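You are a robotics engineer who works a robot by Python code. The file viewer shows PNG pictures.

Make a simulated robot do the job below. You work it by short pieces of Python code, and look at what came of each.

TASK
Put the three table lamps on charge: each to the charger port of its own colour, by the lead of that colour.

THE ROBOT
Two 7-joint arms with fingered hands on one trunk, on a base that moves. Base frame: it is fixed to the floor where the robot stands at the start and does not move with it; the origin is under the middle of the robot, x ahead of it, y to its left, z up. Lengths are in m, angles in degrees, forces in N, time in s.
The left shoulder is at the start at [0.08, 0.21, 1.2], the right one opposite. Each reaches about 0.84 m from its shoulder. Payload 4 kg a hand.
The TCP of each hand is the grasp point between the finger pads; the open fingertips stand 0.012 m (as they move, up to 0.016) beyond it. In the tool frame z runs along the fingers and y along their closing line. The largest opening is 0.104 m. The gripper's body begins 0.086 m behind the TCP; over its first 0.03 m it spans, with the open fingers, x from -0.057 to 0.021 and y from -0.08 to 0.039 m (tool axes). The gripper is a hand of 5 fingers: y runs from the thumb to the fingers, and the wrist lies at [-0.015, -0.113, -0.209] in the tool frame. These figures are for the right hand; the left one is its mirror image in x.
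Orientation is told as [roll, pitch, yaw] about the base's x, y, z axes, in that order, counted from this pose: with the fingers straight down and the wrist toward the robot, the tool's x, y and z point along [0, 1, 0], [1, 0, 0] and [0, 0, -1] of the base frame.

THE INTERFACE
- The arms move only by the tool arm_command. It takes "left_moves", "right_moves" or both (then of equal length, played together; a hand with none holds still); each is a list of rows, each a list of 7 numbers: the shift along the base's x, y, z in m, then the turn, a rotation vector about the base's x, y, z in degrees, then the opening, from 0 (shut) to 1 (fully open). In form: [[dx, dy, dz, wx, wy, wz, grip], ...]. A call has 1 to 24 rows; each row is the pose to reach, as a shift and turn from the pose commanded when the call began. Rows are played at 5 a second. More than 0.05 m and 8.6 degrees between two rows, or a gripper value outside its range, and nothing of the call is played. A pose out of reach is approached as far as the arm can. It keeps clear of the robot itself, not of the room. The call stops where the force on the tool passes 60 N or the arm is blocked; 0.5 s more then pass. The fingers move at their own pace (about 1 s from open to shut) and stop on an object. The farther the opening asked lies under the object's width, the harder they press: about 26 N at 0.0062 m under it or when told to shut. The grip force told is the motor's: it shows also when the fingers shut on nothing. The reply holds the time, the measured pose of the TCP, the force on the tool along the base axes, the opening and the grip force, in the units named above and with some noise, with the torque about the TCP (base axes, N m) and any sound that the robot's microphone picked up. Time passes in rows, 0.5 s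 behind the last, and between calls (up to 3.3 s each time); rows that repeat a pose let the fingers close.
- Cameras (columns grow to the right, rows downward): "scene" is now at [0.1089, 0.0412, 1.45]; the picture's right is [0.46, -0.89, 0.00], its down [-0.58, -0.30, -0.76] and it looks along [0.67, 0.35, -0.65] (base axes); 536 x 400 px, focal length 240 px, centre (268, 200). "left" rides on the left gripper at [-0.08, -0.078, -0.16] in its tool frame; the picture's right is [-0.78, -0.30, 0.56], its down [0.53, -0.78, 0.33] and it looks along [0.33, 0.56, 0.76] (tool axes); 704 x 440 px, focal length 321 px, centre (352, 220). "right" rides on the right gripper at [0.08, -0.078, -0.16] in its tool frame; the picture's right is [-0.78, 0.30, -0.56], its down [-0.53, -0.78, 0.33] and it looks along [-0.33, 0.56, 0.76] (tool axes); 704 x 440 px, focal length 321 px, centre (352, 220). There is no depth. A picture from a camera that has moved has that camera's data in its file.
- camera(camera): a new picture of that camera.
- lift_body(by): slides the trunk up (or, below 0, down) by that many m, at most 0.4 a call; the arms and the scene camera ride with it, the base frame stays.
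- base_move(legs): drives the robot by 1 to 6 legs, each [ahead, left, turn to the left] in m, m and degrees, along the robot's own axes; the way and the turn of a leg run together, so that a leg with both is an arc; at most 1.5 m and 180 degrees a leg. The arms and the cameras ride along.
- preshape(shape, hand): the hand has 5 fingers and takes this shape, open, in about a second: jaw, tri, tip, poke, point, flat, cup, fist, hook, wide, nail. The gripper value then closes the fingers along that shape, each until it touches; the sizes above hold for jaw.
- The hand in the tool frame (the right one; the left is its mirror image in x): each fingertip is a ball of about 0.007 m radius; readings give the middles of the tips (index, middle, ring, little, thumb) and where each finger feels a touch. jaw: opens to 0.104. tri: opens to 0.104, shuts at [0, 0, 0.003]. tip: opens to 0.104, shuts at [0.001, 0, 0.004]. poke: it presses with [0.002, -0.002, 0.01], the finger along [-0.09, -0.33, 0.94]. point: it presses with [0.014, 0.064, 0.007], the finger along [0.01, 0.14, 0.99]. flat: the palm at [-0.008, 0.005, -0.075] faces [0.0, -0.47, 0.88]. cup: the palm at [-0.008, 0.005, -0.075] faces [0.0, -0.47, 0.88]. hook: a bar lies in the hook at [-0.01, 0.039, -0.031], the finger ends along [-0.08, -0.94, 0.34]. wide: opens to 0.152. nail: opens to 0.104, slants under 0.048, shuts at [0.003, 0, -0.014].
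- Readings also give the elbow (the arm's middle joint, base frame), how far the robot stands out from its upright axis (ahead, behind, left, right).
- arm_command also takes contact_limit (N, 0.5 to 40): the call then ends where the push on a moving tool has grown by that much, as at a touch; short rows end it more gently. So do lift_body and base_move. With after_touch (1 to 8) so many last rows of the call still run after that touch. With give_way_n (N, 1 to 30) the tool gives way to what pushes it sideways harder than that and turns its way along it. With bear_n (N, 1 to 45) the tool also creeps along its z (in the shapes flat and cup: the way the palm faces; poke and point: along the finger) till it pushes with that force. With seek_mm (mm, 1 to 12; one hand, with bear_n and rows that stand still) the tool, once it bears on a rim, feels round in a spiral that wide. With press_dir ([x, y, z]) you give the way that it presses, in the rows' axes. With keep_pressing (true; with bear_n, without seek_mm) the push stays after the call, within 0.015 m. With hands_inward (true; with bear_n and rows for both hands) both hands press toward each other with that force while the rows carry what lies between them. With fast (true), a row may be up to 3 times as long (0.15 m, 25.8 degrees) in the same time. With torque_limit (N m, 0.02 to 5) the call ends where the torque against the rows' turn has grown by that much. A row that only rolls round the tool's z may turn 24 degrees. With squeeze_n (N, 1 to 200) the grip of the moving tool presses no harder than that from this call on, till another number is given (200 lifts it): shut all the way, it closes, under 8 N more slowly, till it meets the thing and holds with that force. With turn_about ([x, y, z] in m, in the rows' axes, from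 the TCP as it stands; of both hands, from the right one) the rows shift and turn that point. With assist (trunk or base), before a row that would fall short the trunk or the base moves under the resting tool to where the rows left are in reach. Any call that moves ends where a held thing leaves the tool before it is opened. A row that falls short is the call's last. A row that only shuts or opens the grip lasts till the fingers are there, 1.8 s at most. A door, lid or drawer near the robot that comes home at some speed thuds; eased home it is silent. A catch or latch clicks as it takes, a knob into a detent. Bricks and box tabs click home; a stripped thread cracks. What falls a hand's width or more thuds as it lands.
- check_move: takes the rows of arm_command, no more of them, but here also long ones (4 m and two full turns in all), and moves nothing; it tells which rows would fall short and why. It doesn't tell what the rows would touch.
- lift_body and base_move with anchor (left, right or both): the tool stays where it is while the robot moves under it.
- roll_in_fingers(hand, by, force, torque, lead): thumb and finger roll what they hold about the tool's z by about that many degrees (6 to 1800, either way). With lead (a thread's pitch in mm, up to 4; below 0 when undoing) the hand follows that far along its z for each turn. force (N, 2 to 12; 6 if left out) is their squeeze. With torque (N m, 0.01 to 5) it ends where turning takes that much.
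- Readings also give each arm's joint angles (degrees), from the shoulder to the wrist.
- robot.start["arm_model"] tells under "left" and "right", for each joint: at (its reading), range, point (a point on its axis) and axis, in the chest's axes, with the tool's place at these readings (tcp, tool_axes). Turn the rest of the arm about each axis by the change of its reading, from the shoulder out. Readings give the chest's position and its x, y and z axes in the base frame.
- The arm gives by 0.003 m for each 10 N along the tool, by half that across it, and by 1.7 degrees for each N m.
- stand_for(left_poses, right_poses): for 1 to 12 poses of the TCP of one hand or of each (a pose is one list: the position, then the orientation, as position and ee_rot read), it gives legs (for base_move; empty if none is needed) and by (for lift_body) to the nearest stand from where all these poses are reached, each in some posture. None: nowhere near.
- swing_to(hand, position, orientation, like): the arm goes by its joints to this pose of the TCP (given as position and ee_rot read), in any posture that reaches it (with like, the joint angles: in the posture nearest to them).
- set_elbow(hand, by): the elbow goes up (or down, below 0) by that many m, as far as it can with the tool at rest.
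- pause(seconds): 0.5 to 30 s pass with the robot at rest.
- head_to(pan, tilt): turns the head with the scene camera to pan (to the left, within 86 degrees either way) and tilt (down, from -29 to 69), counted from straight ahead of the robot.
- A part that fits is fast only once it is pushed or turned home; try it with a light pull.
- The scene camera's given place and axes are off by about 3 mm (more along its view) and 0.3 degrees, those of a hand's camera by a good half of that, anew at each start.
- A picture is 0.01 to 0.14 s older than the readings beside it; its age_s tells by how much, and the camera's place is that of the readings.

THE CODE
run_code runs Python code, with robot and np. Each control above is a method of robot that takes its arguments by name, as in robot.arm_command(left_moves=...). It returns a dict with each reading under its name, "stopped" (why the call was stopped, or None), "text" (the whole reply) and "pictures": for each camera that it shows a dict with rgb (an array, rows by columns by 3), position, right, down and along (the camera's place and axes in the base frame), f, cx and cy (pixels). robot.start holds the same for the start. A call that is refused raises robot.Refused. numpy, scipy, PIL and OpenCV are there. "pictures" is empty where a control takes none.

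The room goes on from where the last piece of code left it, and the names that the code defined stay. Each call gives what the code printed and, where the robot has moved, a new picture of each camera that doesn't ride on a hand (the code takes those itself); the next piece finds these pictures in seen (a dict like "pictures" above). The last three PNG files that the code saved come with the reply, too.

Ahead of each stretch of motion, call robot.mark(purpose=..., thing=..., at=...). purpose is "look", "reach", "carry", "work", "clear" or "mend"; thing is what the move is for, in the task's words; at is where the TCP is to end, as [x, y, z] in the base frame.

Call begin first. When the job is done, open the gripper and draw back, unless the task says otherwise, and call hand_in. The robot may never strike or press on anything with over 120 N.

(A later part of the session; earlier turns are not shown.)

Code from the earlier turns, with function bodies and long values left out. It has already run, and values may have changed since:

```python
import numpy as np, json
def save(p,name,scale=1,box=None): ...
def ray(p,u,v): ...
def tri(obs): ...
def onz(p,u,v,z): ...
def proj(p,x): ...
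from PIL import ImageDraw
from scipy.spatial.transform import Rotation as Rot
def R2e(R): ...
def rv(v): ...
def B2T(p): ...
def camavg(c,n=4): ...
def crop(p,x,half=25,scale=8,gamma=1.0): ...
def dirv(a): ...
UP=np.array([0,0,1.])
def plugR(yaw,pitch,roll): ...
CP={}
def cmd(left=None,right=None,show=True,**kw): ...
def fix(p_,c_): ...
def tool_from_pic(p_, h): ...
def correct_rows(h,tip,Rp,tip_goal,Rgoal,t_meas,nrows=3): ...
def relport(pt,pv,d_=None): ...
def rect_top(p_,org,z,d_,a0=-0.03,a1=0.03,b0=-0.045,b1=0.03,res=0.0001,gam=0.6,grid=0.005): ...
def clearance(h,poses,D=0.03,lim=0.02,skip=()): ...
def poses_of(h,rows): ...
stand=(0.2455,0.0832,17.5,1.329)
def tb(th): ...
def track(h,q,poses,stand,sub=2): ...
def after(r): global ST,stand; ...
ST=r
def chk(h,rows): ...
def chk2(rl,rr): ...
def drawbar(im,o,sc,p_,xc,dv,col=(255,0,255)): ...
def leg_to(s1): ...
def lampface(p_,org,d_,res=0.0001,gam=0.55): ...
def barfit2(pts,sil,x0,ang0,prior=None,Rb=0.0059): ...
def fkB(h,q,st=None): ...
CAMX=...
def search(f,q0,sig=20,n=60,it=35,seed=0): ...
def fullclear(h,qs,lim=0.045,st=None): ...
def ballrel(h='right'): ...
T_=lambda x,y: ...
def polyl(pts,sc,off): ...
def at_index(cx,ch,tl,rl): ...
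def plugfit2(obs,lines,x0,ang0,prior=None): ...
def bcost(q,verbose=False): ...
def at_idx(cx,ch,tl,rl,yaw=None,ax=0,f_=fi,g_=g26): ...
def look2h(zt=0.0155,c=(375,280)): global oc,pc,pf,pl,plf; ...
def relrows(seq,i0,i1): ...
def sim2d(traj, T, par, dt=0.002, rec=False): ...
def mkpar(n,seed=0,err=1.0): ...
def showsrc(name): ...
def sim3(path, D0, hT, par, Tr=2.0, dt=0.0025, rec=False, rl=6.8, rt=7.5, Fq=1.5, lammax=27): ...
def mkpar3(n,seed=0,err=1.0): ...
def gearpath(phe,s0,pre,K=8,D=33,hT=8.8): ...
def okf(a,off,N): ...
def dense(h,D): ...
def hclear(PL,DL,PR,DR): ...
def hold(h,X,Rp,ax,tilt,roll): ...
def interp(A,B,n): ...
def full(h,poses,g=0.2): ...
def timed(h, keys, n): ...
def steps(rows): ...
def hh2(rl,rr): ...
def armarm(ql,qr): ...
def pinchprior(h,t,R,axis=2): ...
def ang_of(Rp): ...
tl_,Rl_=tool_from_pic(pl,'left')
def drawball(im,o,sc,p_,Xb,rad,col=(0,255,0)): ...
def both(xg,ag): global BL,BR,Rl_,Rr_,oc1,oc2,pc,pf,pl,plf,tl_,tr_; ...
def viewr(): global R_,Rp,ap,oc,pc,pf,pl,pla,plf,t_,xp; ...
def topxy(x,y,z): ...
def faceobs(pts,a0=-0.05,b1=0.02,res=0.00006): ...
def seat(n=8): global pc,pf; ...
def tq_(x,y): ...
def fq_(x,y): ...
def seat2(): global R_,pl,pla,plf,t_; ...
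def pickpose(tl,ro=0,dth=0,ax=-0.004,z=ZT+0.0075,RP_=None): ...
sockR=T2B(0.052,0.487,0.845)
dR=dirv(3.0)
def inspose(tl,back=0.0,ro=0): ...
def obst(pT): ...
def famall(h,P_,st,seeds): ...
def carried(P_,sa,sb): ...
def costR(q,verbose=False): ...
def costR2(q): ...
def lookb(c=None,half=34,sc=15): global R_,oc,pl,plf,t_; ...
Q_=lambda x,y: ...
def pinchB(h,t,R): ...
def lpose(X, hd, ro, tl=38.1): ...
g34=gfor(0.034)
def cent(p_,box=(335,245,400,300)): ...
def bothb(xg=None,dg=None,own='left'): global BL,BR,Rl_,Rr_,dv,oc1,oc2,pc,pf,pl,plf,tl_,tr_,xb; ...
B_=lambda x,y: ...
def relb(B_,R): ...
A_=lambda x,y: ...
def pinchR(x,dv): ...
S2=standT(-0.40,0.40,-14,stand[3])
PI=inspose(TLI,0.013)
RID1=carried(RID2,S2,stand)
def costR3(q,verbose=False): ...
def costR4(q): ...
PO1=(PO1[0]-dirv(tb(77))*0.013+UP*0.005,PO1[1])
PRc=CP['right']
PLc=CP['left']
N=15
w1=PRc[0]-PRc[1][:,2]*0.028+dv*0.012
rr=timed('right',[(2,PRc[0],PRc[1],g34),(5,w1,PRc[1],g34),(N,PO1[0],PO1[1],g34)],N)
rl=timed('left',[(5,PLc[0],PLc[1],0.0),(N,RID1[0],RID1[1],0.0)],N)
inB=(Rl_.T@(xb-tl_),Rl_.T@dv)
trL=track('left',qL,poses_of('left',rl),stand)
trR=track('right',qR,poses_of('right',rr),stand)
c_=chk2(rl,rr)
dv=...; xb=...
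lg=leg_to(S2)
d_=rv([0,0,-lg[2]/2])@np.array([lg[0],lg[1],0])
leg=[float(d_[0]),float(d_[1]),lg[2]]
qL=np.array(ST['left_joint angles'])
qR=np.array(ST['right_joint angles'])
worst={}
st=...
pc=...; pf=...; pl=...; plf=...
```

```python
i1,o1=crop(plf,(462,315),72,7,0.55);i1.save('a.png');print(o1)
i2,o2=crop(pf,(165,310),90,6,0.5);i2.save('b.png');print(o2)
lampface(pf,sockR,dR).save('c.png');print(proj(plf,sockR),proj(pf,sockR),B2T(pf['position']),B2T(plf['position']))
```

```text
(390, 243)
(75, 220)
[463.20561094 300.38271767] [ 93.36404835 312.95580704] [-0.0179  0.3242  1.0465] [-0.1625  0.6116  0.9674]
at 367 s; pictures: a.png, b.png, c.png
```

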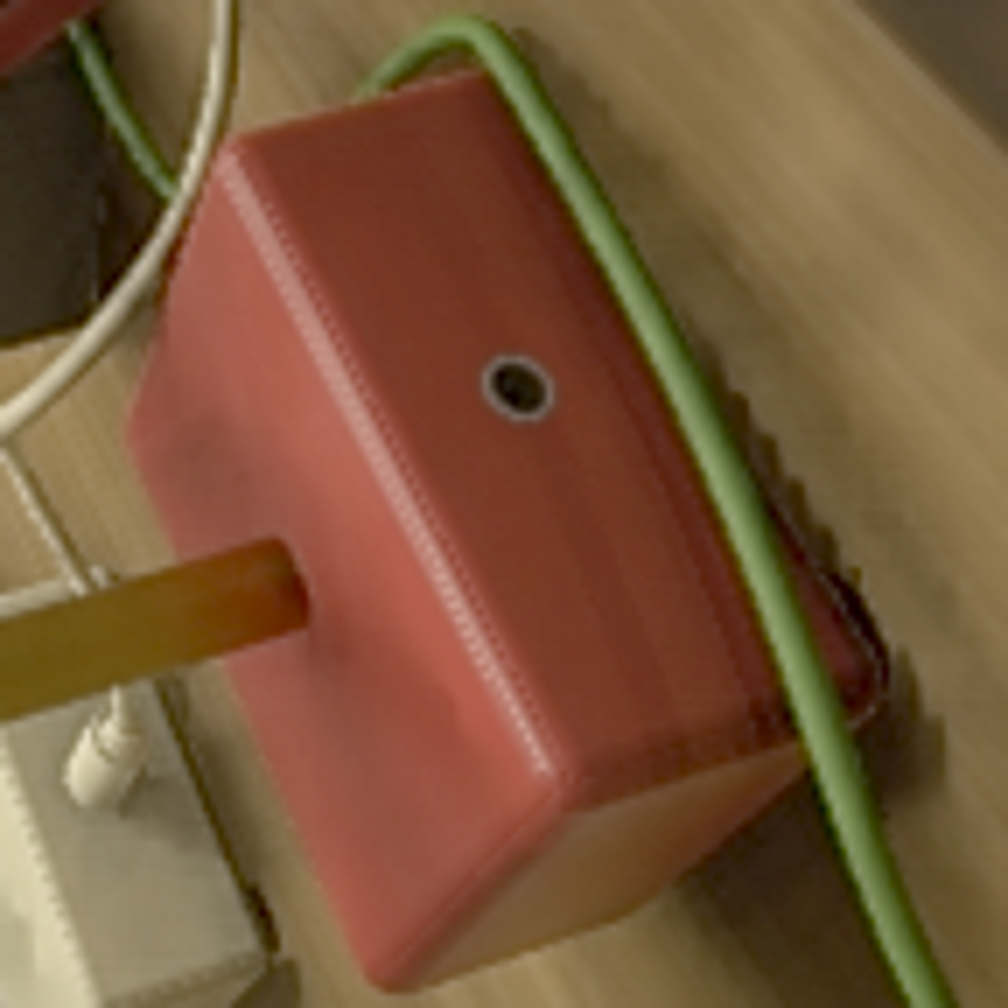

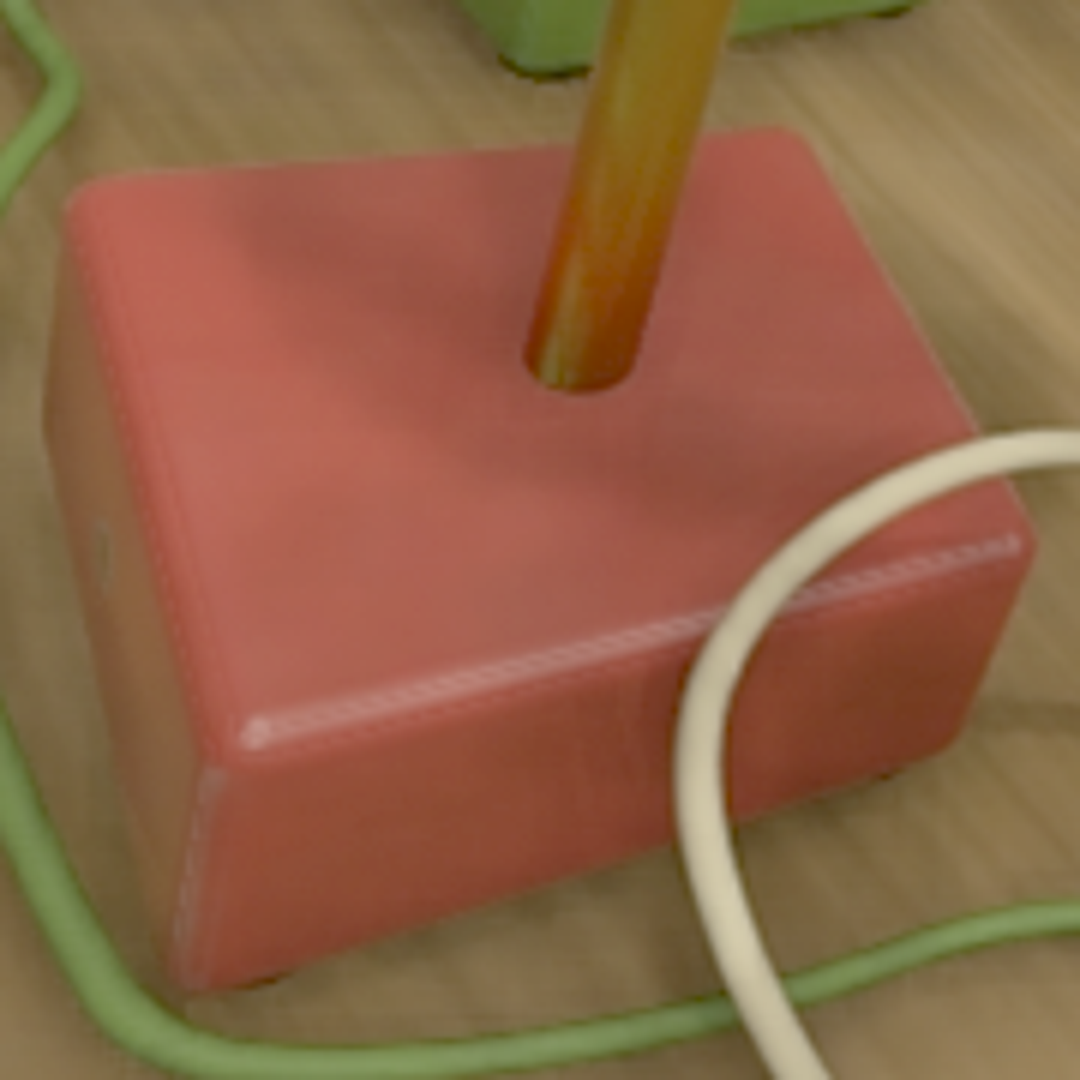

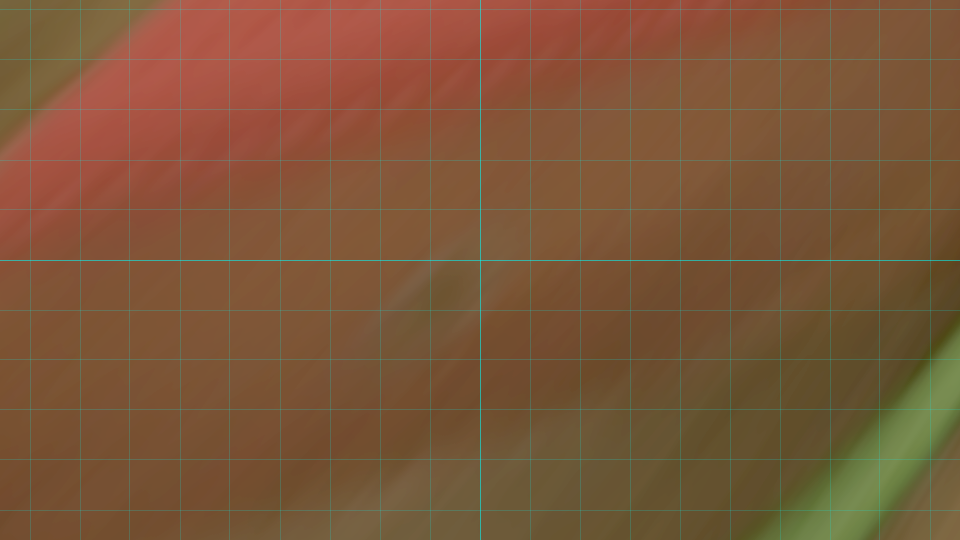

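```python
L_=lambda x,y:(o1[0]+x/7,o1[1]+y/7);R2_=lambda x,y:(o2[0]+x/6,o2[1]+y/6)
sk,e=tri([(plf,*L_(518,388)),(pf,*R2_(104,555))]);print(B2T(sk),e)
zt=0.8632
def ang(a,b): d=b-a;return round(np.degrees(np.arctan2(d[1],d[0])),2)
E=lambda x,y,z=zt:onz(pf,*R2_(x,y),z)
print('far',ang(E(120,175),E(740,129)),'back',ang(E(1005,478),E(830,172))-90,'near',ang(E(290,722),E(990,548)),'bottom',ang(E(300,972,0.823),E(900,768,0.823)),'frontbottom',ang(E(160,920,0.823),E(52,470,0.823))-90)
EL=lambda x,y,z=zt:onz(plf,*L_(x,y),z)
print('left cam front edge',ang(EL(237,195),EL(540,765))-90)
gR=[(127,600),(132,650),(150,710),(180,765)];gL=np.array([L_(*a) for a in ((500,50),(600,230),(700,420),(770,590),(830,760),(910,990))]);gL=np.concatenate([np.linspace(gL[i],gL[i+1],25) for i in range(5)])
for x,y in gR:
    c=[tri([(pf,x/2,y/2),(plf,*s)]) for s in gL];i=int(np.argmin([max(a[1]) for a in c]));print(relport(c[i][0],sk,dR),c[i][1])
```

```text
[0.051  0.4869 0.8448] [0.0009, 0.0009]
far 6.94 back 6.219999999999999 near 6.55 bottom 7.39 frontbottom 7.340000000000003
left cam front edge 7.700000000000003
[-12.07  23.76  -9.6 ] [0.0, 0.0]
[-11.36   4.9  -12.4 ] [0.0, 0.0]
[ -7.89 -16.81 -15.4 ] [0.0, 0.0]
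[ -1.73 -34.96 -19.6 ] [0.0001, 0.0001]
at 367 s; pictures: none, as the robot has not moved
```

```python
sockR=sk.copy();YR=6.8;dR=dirv(YR);nR=np.cross(UP,dR)
t_,R_=tool_from_pic(pl,'left');xb,dv=t_+R_@inB[0],R_@inB[1]
i1,o1=crop(plf,(367,274),24,22,0.5);i2,o2=crop(pf,(20,211),20,24,0.7);print(o1,o2)
i1.save('a.png');i2.save('b.png');print(proj(pf,xb+dv*0.0226))
```

```text
(343, 250) (0, 191)
[ 18.60478316 214.3907907 ]
at 367 s; pictures: a.png, b.png
```

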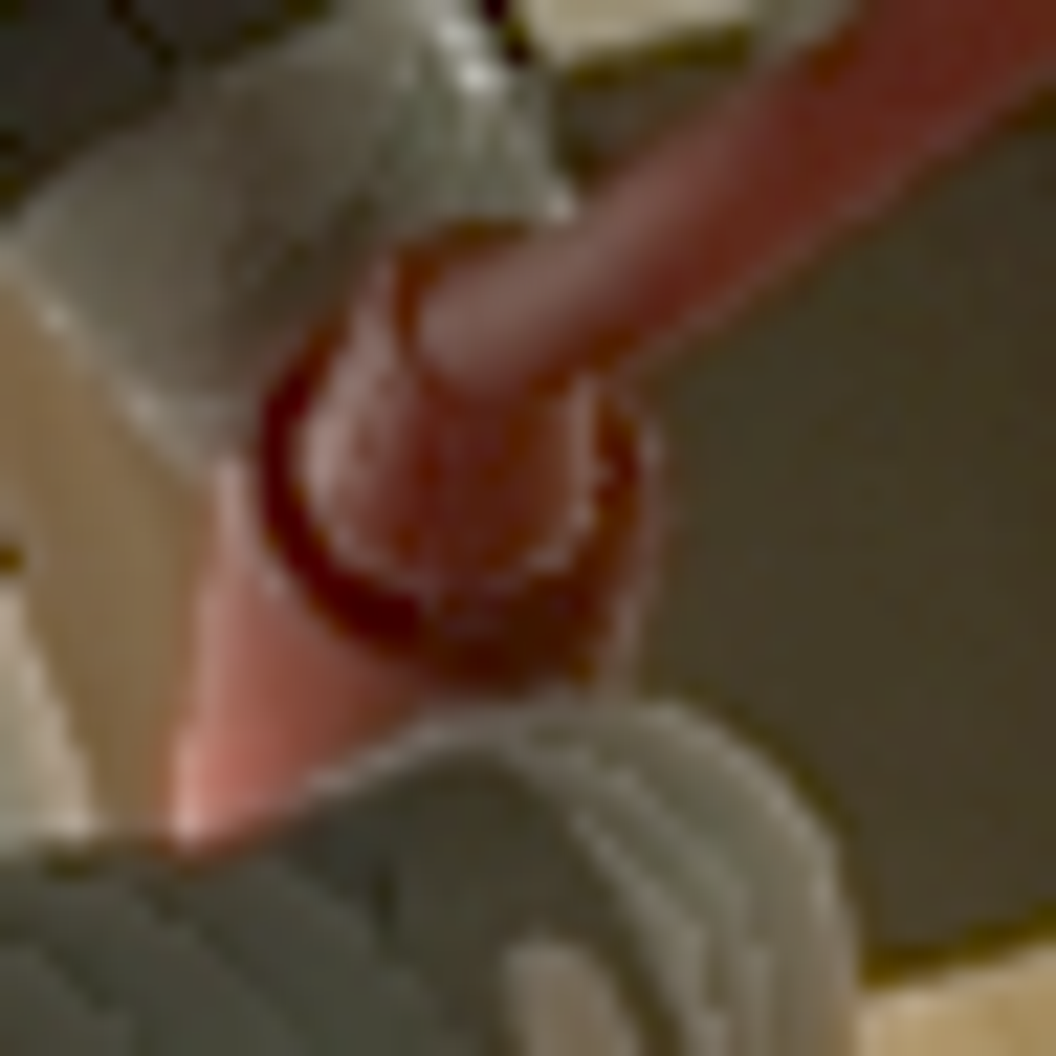

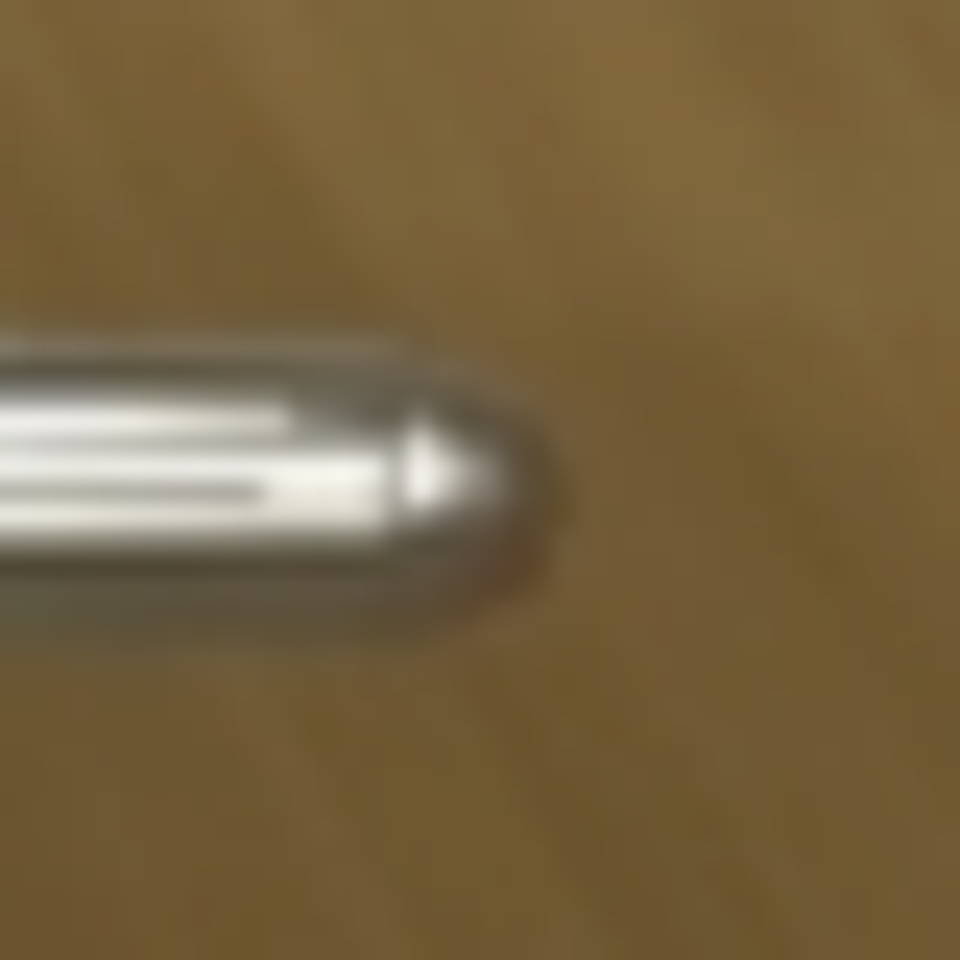

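```python
L_=lambda x,y:(o1[0]+x/22,o1[1]+y/22);R2_=lambda x,y:(o2[0]+x/24,o2[1]+y/24)
pts=[(plf,-0.0143,L_(453,472)),(plf,-0.0223,L_(490,320)),(pf,0.0226,R2_(535,492))];sil=[(plf,L_(*a)) for a in ((215,520),(172,790),(657,540),(630,680))]
def pinline(x,dv):
    o_,d=ray(pf,*R2_(10,485));nn=np.cross(d,dv);nn/=np.linalg.norm(nn);return [(x[:3]-o_)@nn/np.linalg.norm(x[:3]-o_)*321]
xb,ab,res=barfit2(pts,sil,xb,(3,0),prior=pinline);dv=plugR(ab[0],ab[1],0)[:,0];print(ab,res);ballrel('left')
inB=(R_.T@(xb-t_),R_.T@dv);tip=xb+dv*0.0226;print(relport(tip,sockR,dR))
CP['left']=(t_.copy(),CP['left'][1])
w=correct_rows('left',tip,plugR(ab[0],ab[1],0),sockR-dR*0.010+UP*0.0003,plugR(YR,0,5),t_,1)[0]
Pe=(t_+np.array(w[:3]),rv(w[3:6])@CP['left'][1])
rl=timed('left',[(5,(Pe[0]*0.7+t_*0.3)-dR*0.007,Pe[1],0.0),(9,Pe[0],Pe[1],0.0)],9)
far=rl+[list(np.array(rl[-1][:3])+dR*0.028)+rl[-1][3:]]
print(steps(rl),chk('left',far),clearance('left',poses_of('left',rl),0.023,0.04),track('left',ST['left_joint angles'],poses_of('left',far),stand)[-2:])
if np.abs(res).max()<2.5:
    robot.mark(purpose='carry',thing='red lead, round plug (to the red lamp)',at=list(map(float,Pe[0])))
    r=cmd(left=rl)
    def viewb():
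        global pl,plf,pc,pf,t_,R_,xb,dv,o1,o2,tip
        pl=camavg('left',6);plf=fix(pl,'left');pc=camavg('right',8);pf=fix(pc,'right');t_,R_=tool_from_pic(pl,'left');xb,dv=t_+R_@inB[0],R_@inB[1];tip=xb+dv*0.0226
        print('pred',relport(tip,sockR,dR),np.degrees(np.arctan2(dv[1],dv[0])).round(1),np.degrees(np.arcsin(dv[2])).round(1))
        i1,o1=crop(plf,(367,284),32,16,0.5);i2,o2=crop(pf,(72,314),36,15,0.5);print(o1,o2);i1.save('a.png');i2.save('b.png')
        lampface(plf,sockR,dR).save('c.png')
    viewb()
```

```text
[5.96941365 4.23586313] [-0.1  0.3 -0.1 -0.2 -0.  -0.3  0.2 -0.  -0.2  0.3  0.6]
  ball along/left/up -6.3 -10.9 -0.3
  ball along/left/up -6.4 11.3 -0.1
[-30.84  -9.59  86.45]
(np.float64(0.016), np.float64(2.0)) every row is in reach {'red base': (0.031, 'ttip', 8), 'table': (0.023, 'iDIP', 8)} [(array([  -8.,  -24.,   24.,  107.,   61.,  -61., -139.]), array([-0.406,  0.629,  1.015]), 0.0), (array([ -10.,  -18.,   25.,  104.,   59.,  -63., -137.]), array([-0.378,  0.619,  1.002]), 0.0001)]
t 368.7 stopped: None {}
  left [0.5443, 0.4129, 0.8482] [47.8, 4.7, -86.4] F [-0.1, 0.3, 0.1] T [0.01, -0.02, 0.01] w 0.006 gf 6.5
     q [-8.6, -24.9, 23.8, 108.0, 61.1, -60.6, -138.9] elbowT [-0.407  0.63   1.016] tips [-0.0008, 0.0103, 0.0042] [-0.0015, -0.0118, 0.003]
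   >> left_touch: [[-0.001, 0.0051, 0.0034], -, -, -, [-0.0005, -0.006, 0.0035]]
   >> left joints allow a turn about the tool's z of: [150.0, -70.0]
pred [-8.91  0.89  0.39] 6.8 0.0
(335, 252) (36, 278)
at 369 s; pictures: scene, a.png, b.png, c.png
```

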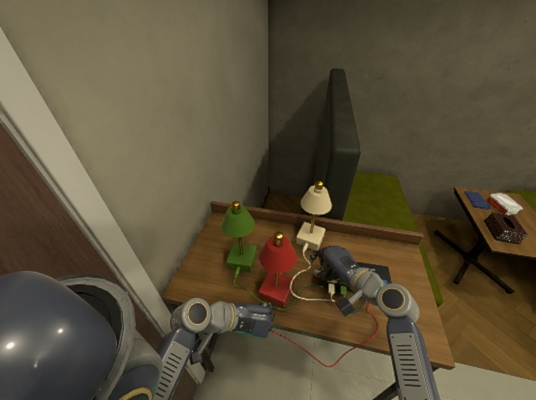

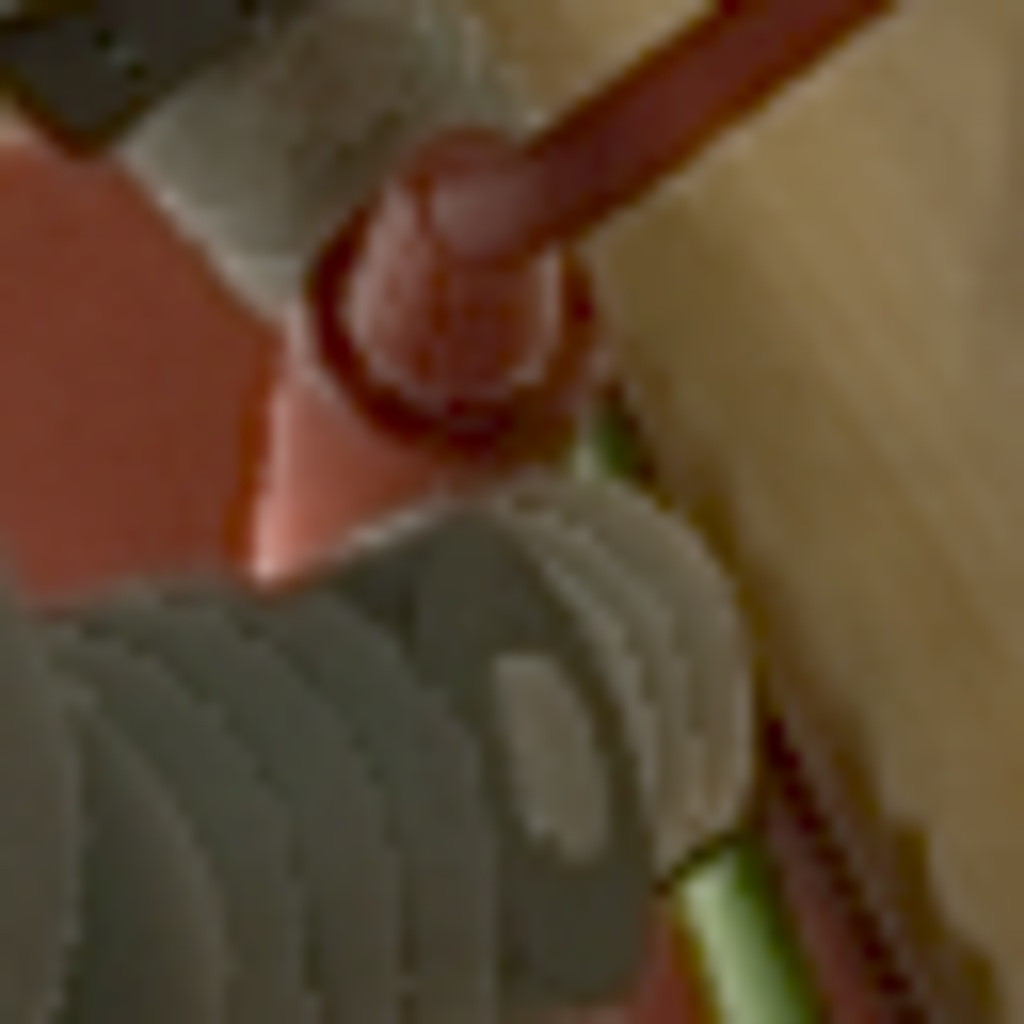

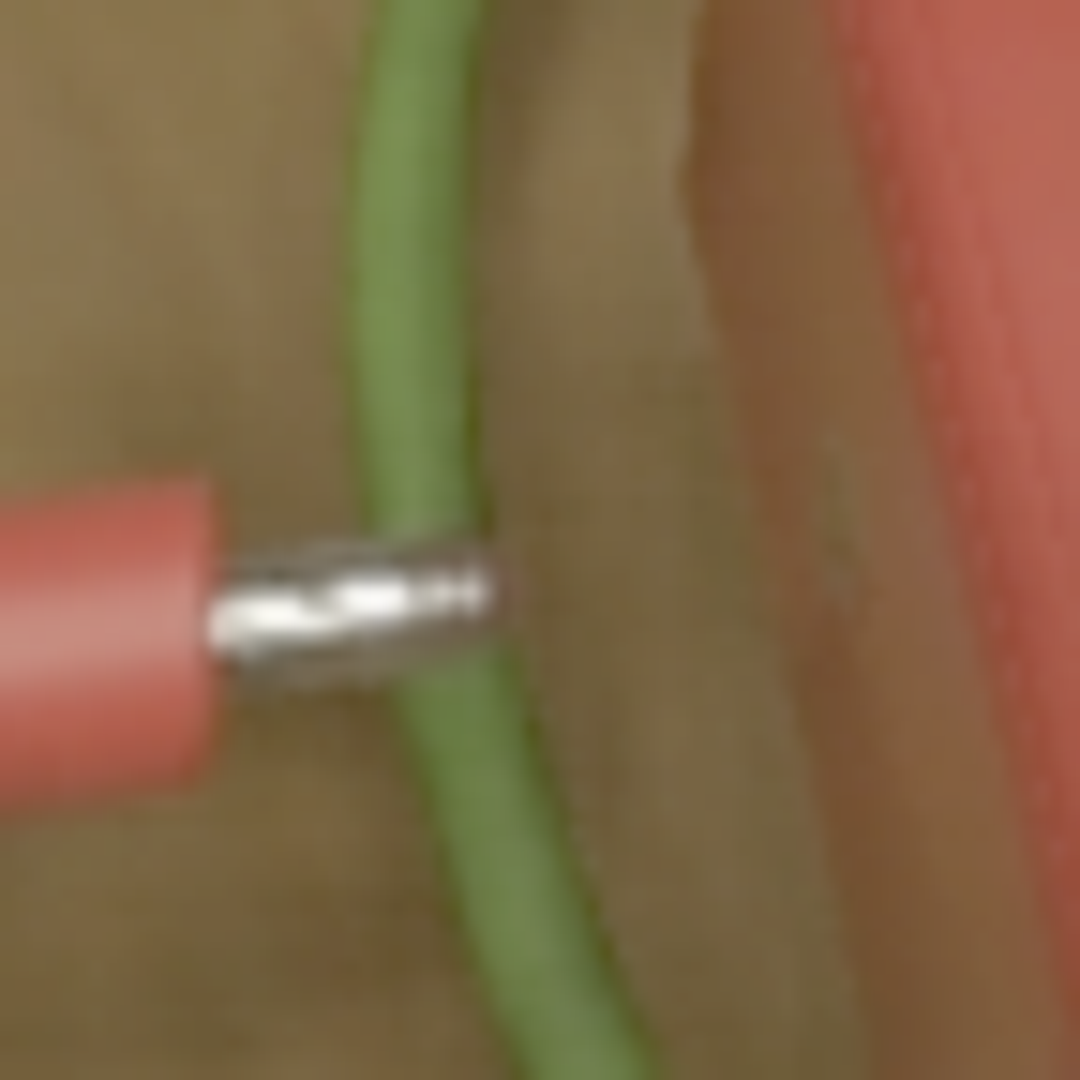

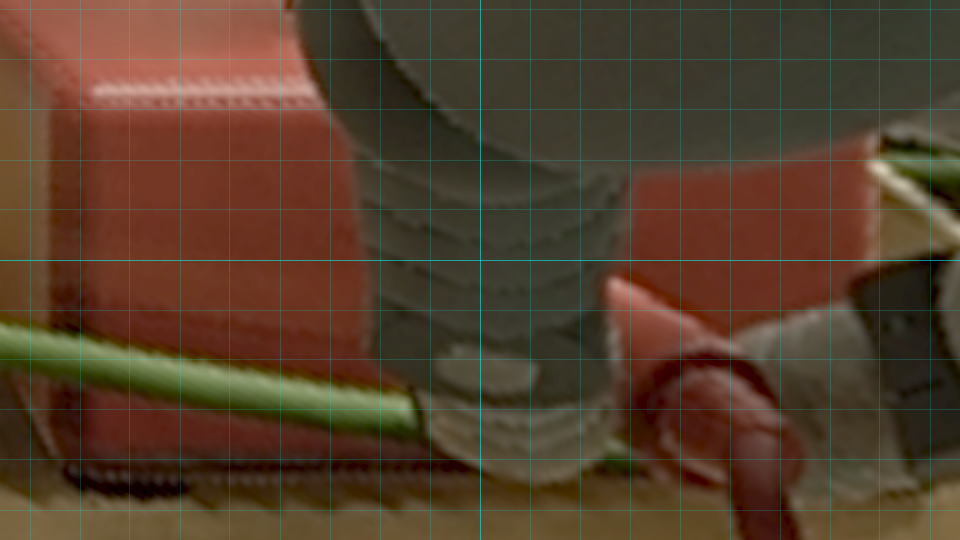

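```python
import inspect
viewb()
print(o1,o2,tip,xb,dv)
```

```text
pred [-8.91  0.89  0.39] 6.8 0.0
(335, 252) (36, 278)
(335, 252) (36, 278) [0.57525009 0.41652619 0.84519342] [0.55280926 0.41384867 0.84517755] [0.99295687 0.11847428 0.00070217]
at 369 s; pictures: a.png, b.png, c.png
```

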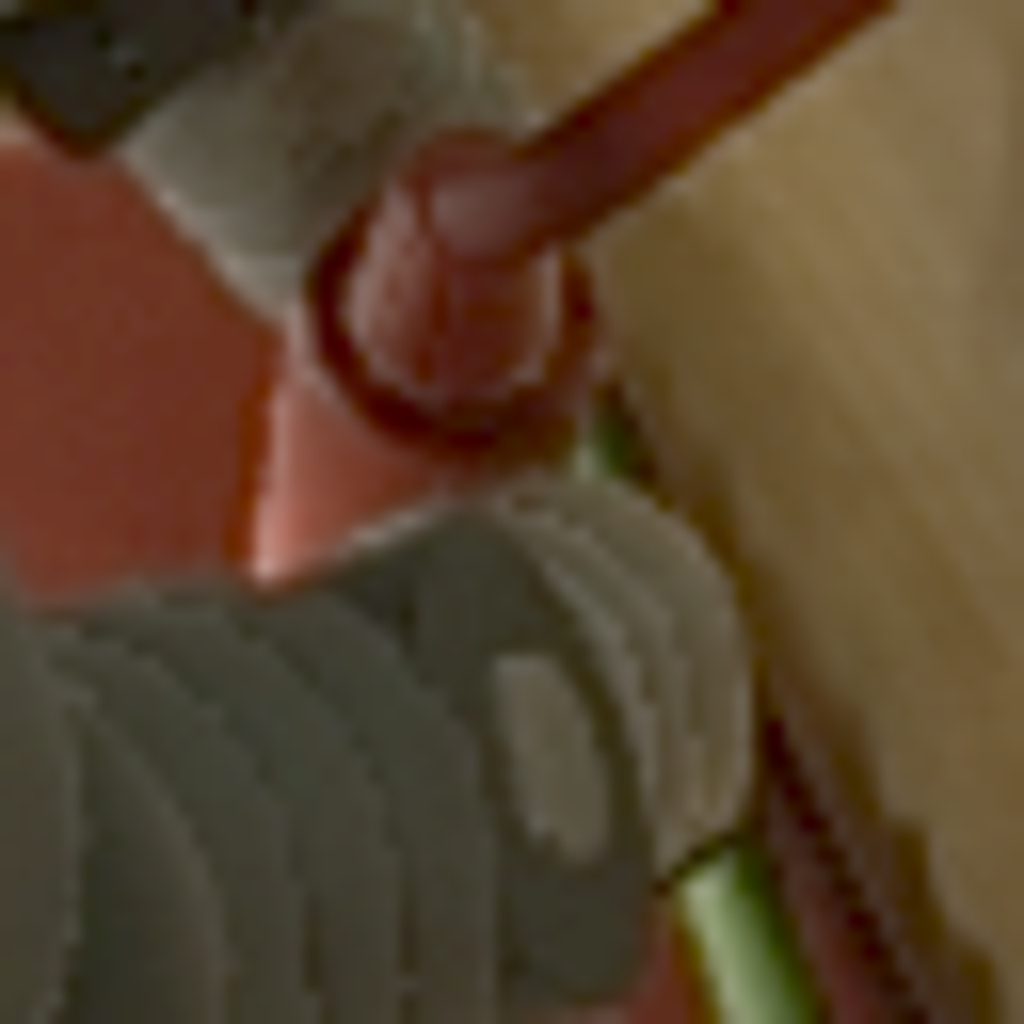

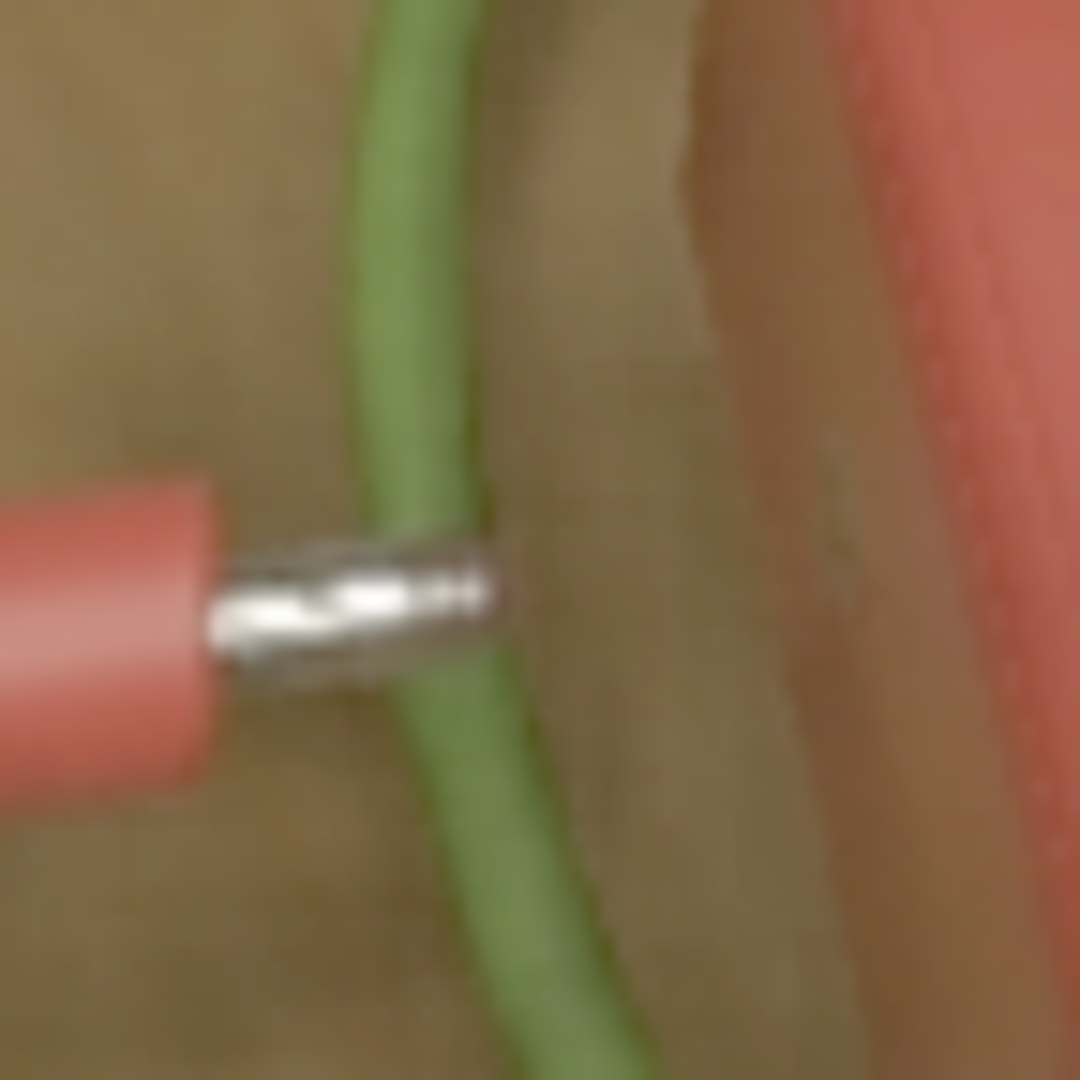

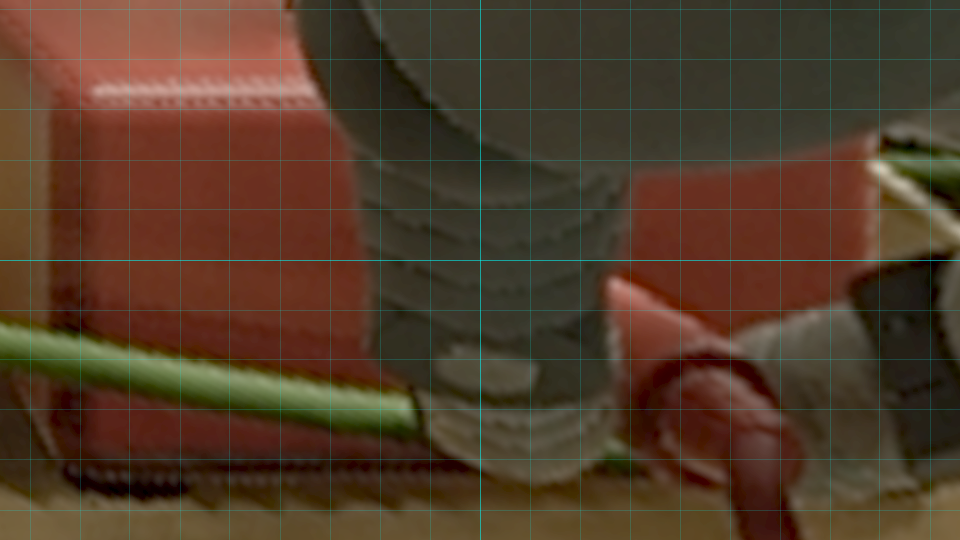

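```python
L=lambda x,y:(o1[0]+x/16,o1[1]+y/16)
Rr=lambda x,y:(o2[0]+x/15,o2[1]+y/15)
pts=[(plf,-0.0143,L(457,315)),(pf,0.0226,Rr(512,592)),(pf,0.0143,Rr(218,630))]
sil=[(plf,L(280,380)),(plf,L(250,560)),(plf,L(603,370)),(pf,Rr(200,480)),(pf,Rr(0,517)),(pf,Rr(195,785)),(pf,Rr(0,818))]
xf,ang,res=barfit2(pts,sil,xb,[6.8,0],prior=lambda x,d:[(x[4]-0)*0.1])
df=plugR(ang[0],ang[1],0)[:,0];tipf=xf+df*0.0226
print(ang,res,relport(tipf,sockR,dR),(xf-xb)*1e3)
print('sock in right',(proj(pf,sockR)-np.array(o2))*15,'tip pred',(proj(pf,tip)-np.array(o2))*15)
i1,_=crop(plf,(367,284),32,16,0.5);i2,_=crop(pf,(72,314),36,15,0.5)
drawbar(i1,o1,16,plf,xf,df);drawbar(i2,o2,15,pf,xf,df)
dr=ImageDraw.Draw(i2)
for rad in (0.0026,0.0045):
    dr.line([tuple((proj(pf,sockR+rad*(np.cos(a)*nR+np.sin(a)*UP))-np.array(o2))*15) for a in np.linspace(0,6.283,30)],fill=(0,255,255))
dr.line([tuple((proj(pf,xf+df*s)-np.array(o2))*15) for s in (0.0226,0.04)],fill=(255,255,0))
i1.save('a.png');i2.save('b.png')
# contrast enhanced socket
from PIL import Image
a=pf['rgb'][296:330,80:104].astype(float);a=(a-a.mean((0,1)))/a.std((0,1))*50+128
Image.fromarray(a.clip(0,255).astype('u1')).resize((24*28,34*28),Image.BICUBIC).save('c.png')
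```

```text
[ 5.22845507 -1.20679637] [-0.2  0.1 -0.5 -0.4  0.4  0.1  0.  -0.1 -0.2  0.1 -0.3 -0.3 -0.4 -0.1] [-10.28   0.59   0.16] [-1.38861326  0.15805147  0.2560073 ]
sock in right [828.25539131 538.97281806] tip pred [547.6286532  568.79293971]
at 369 s; pictures: a.png, b.png, c.png
```

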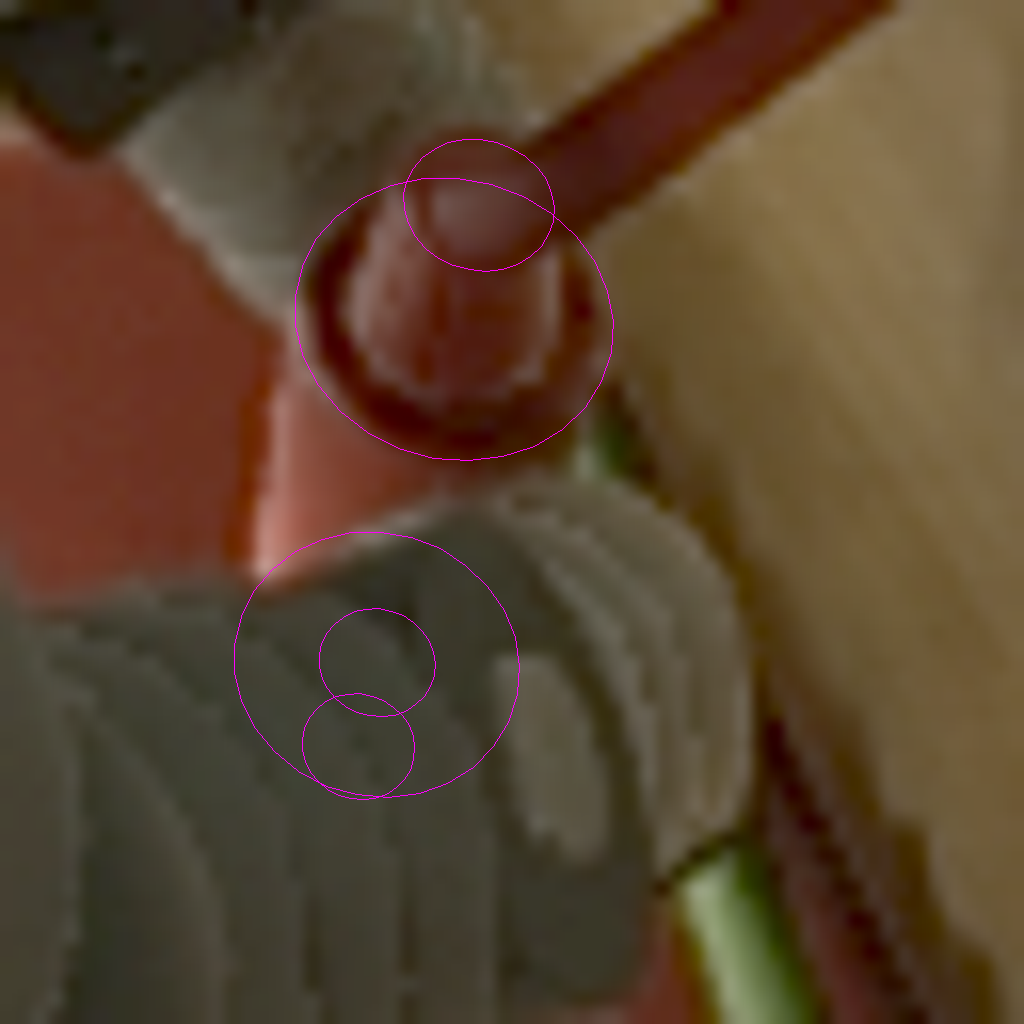

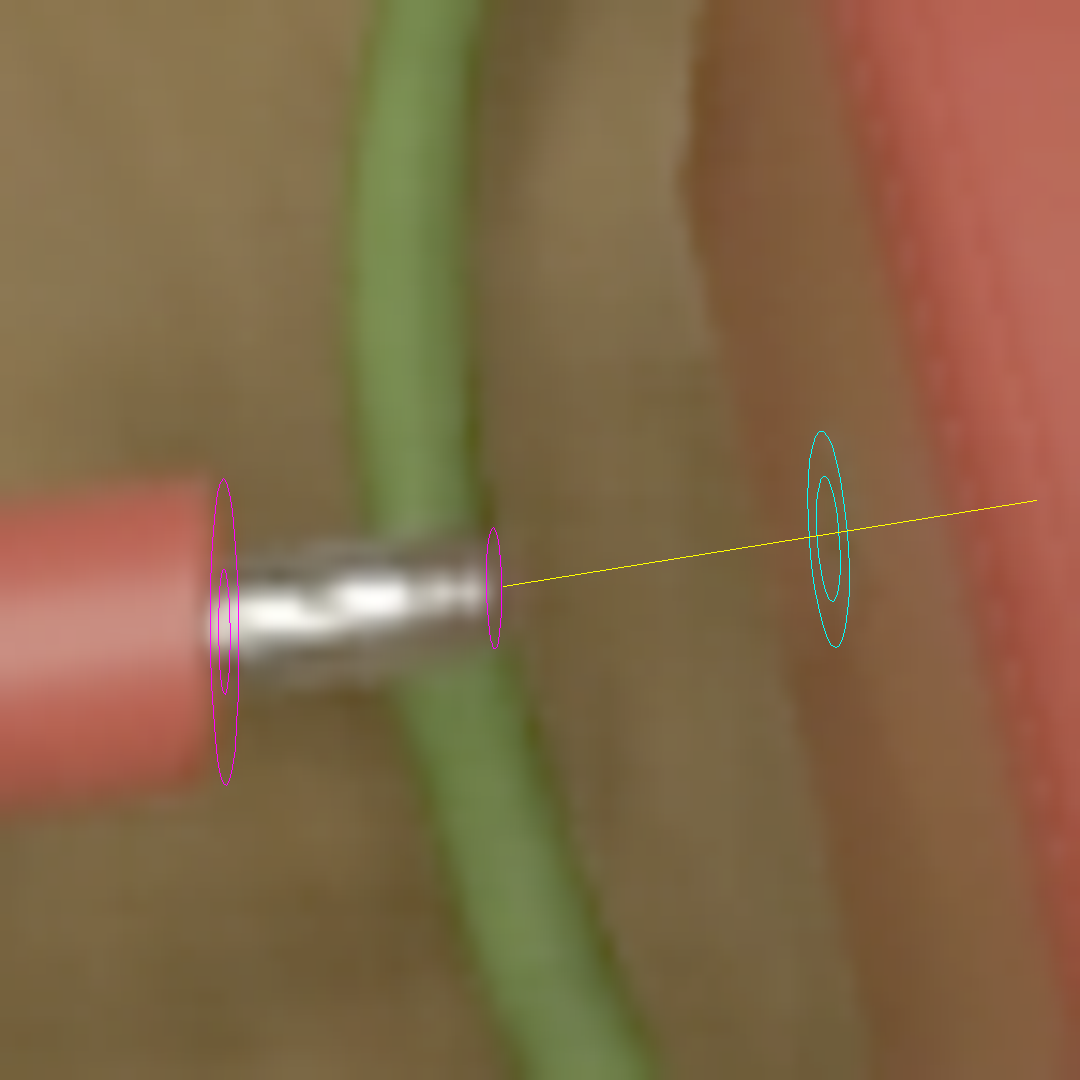

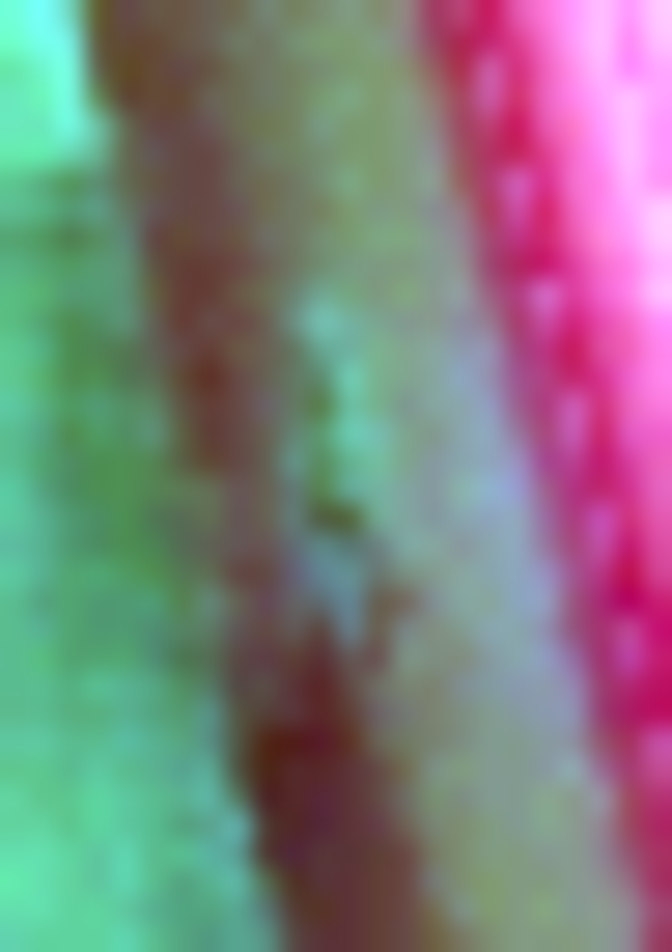

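```python
for uv in [(92.0,312.6),(91.8,311.8),(91.9,312.3)]:
    print(relport(onz(pf,*uv,sockR[2]),sockR,dR))
print('tip by right cam at socket height',relport(onz(pf,*Rr(512,592),sockR[2]),sockR,dR))
# lamp face top edge / corners from the right camera
im=rect_top(pf,sockR,0.8634,dR,a0=-0.02,a1=0.06,b0=-0.05,b1=0.05,res=0.0001);im.save('a.png')
save(pf,'b.png',2)
save(plf,'c.png',2)
```

```text
[0.52 0.95 0.  ]
[0.5  1.65 0.  ]
[0.55 1.24 0.  ]
tip by right cam at socket height [-10.02   0.39   0.  ]
at 369 s; pictures: a.png, b.png, c.png
```

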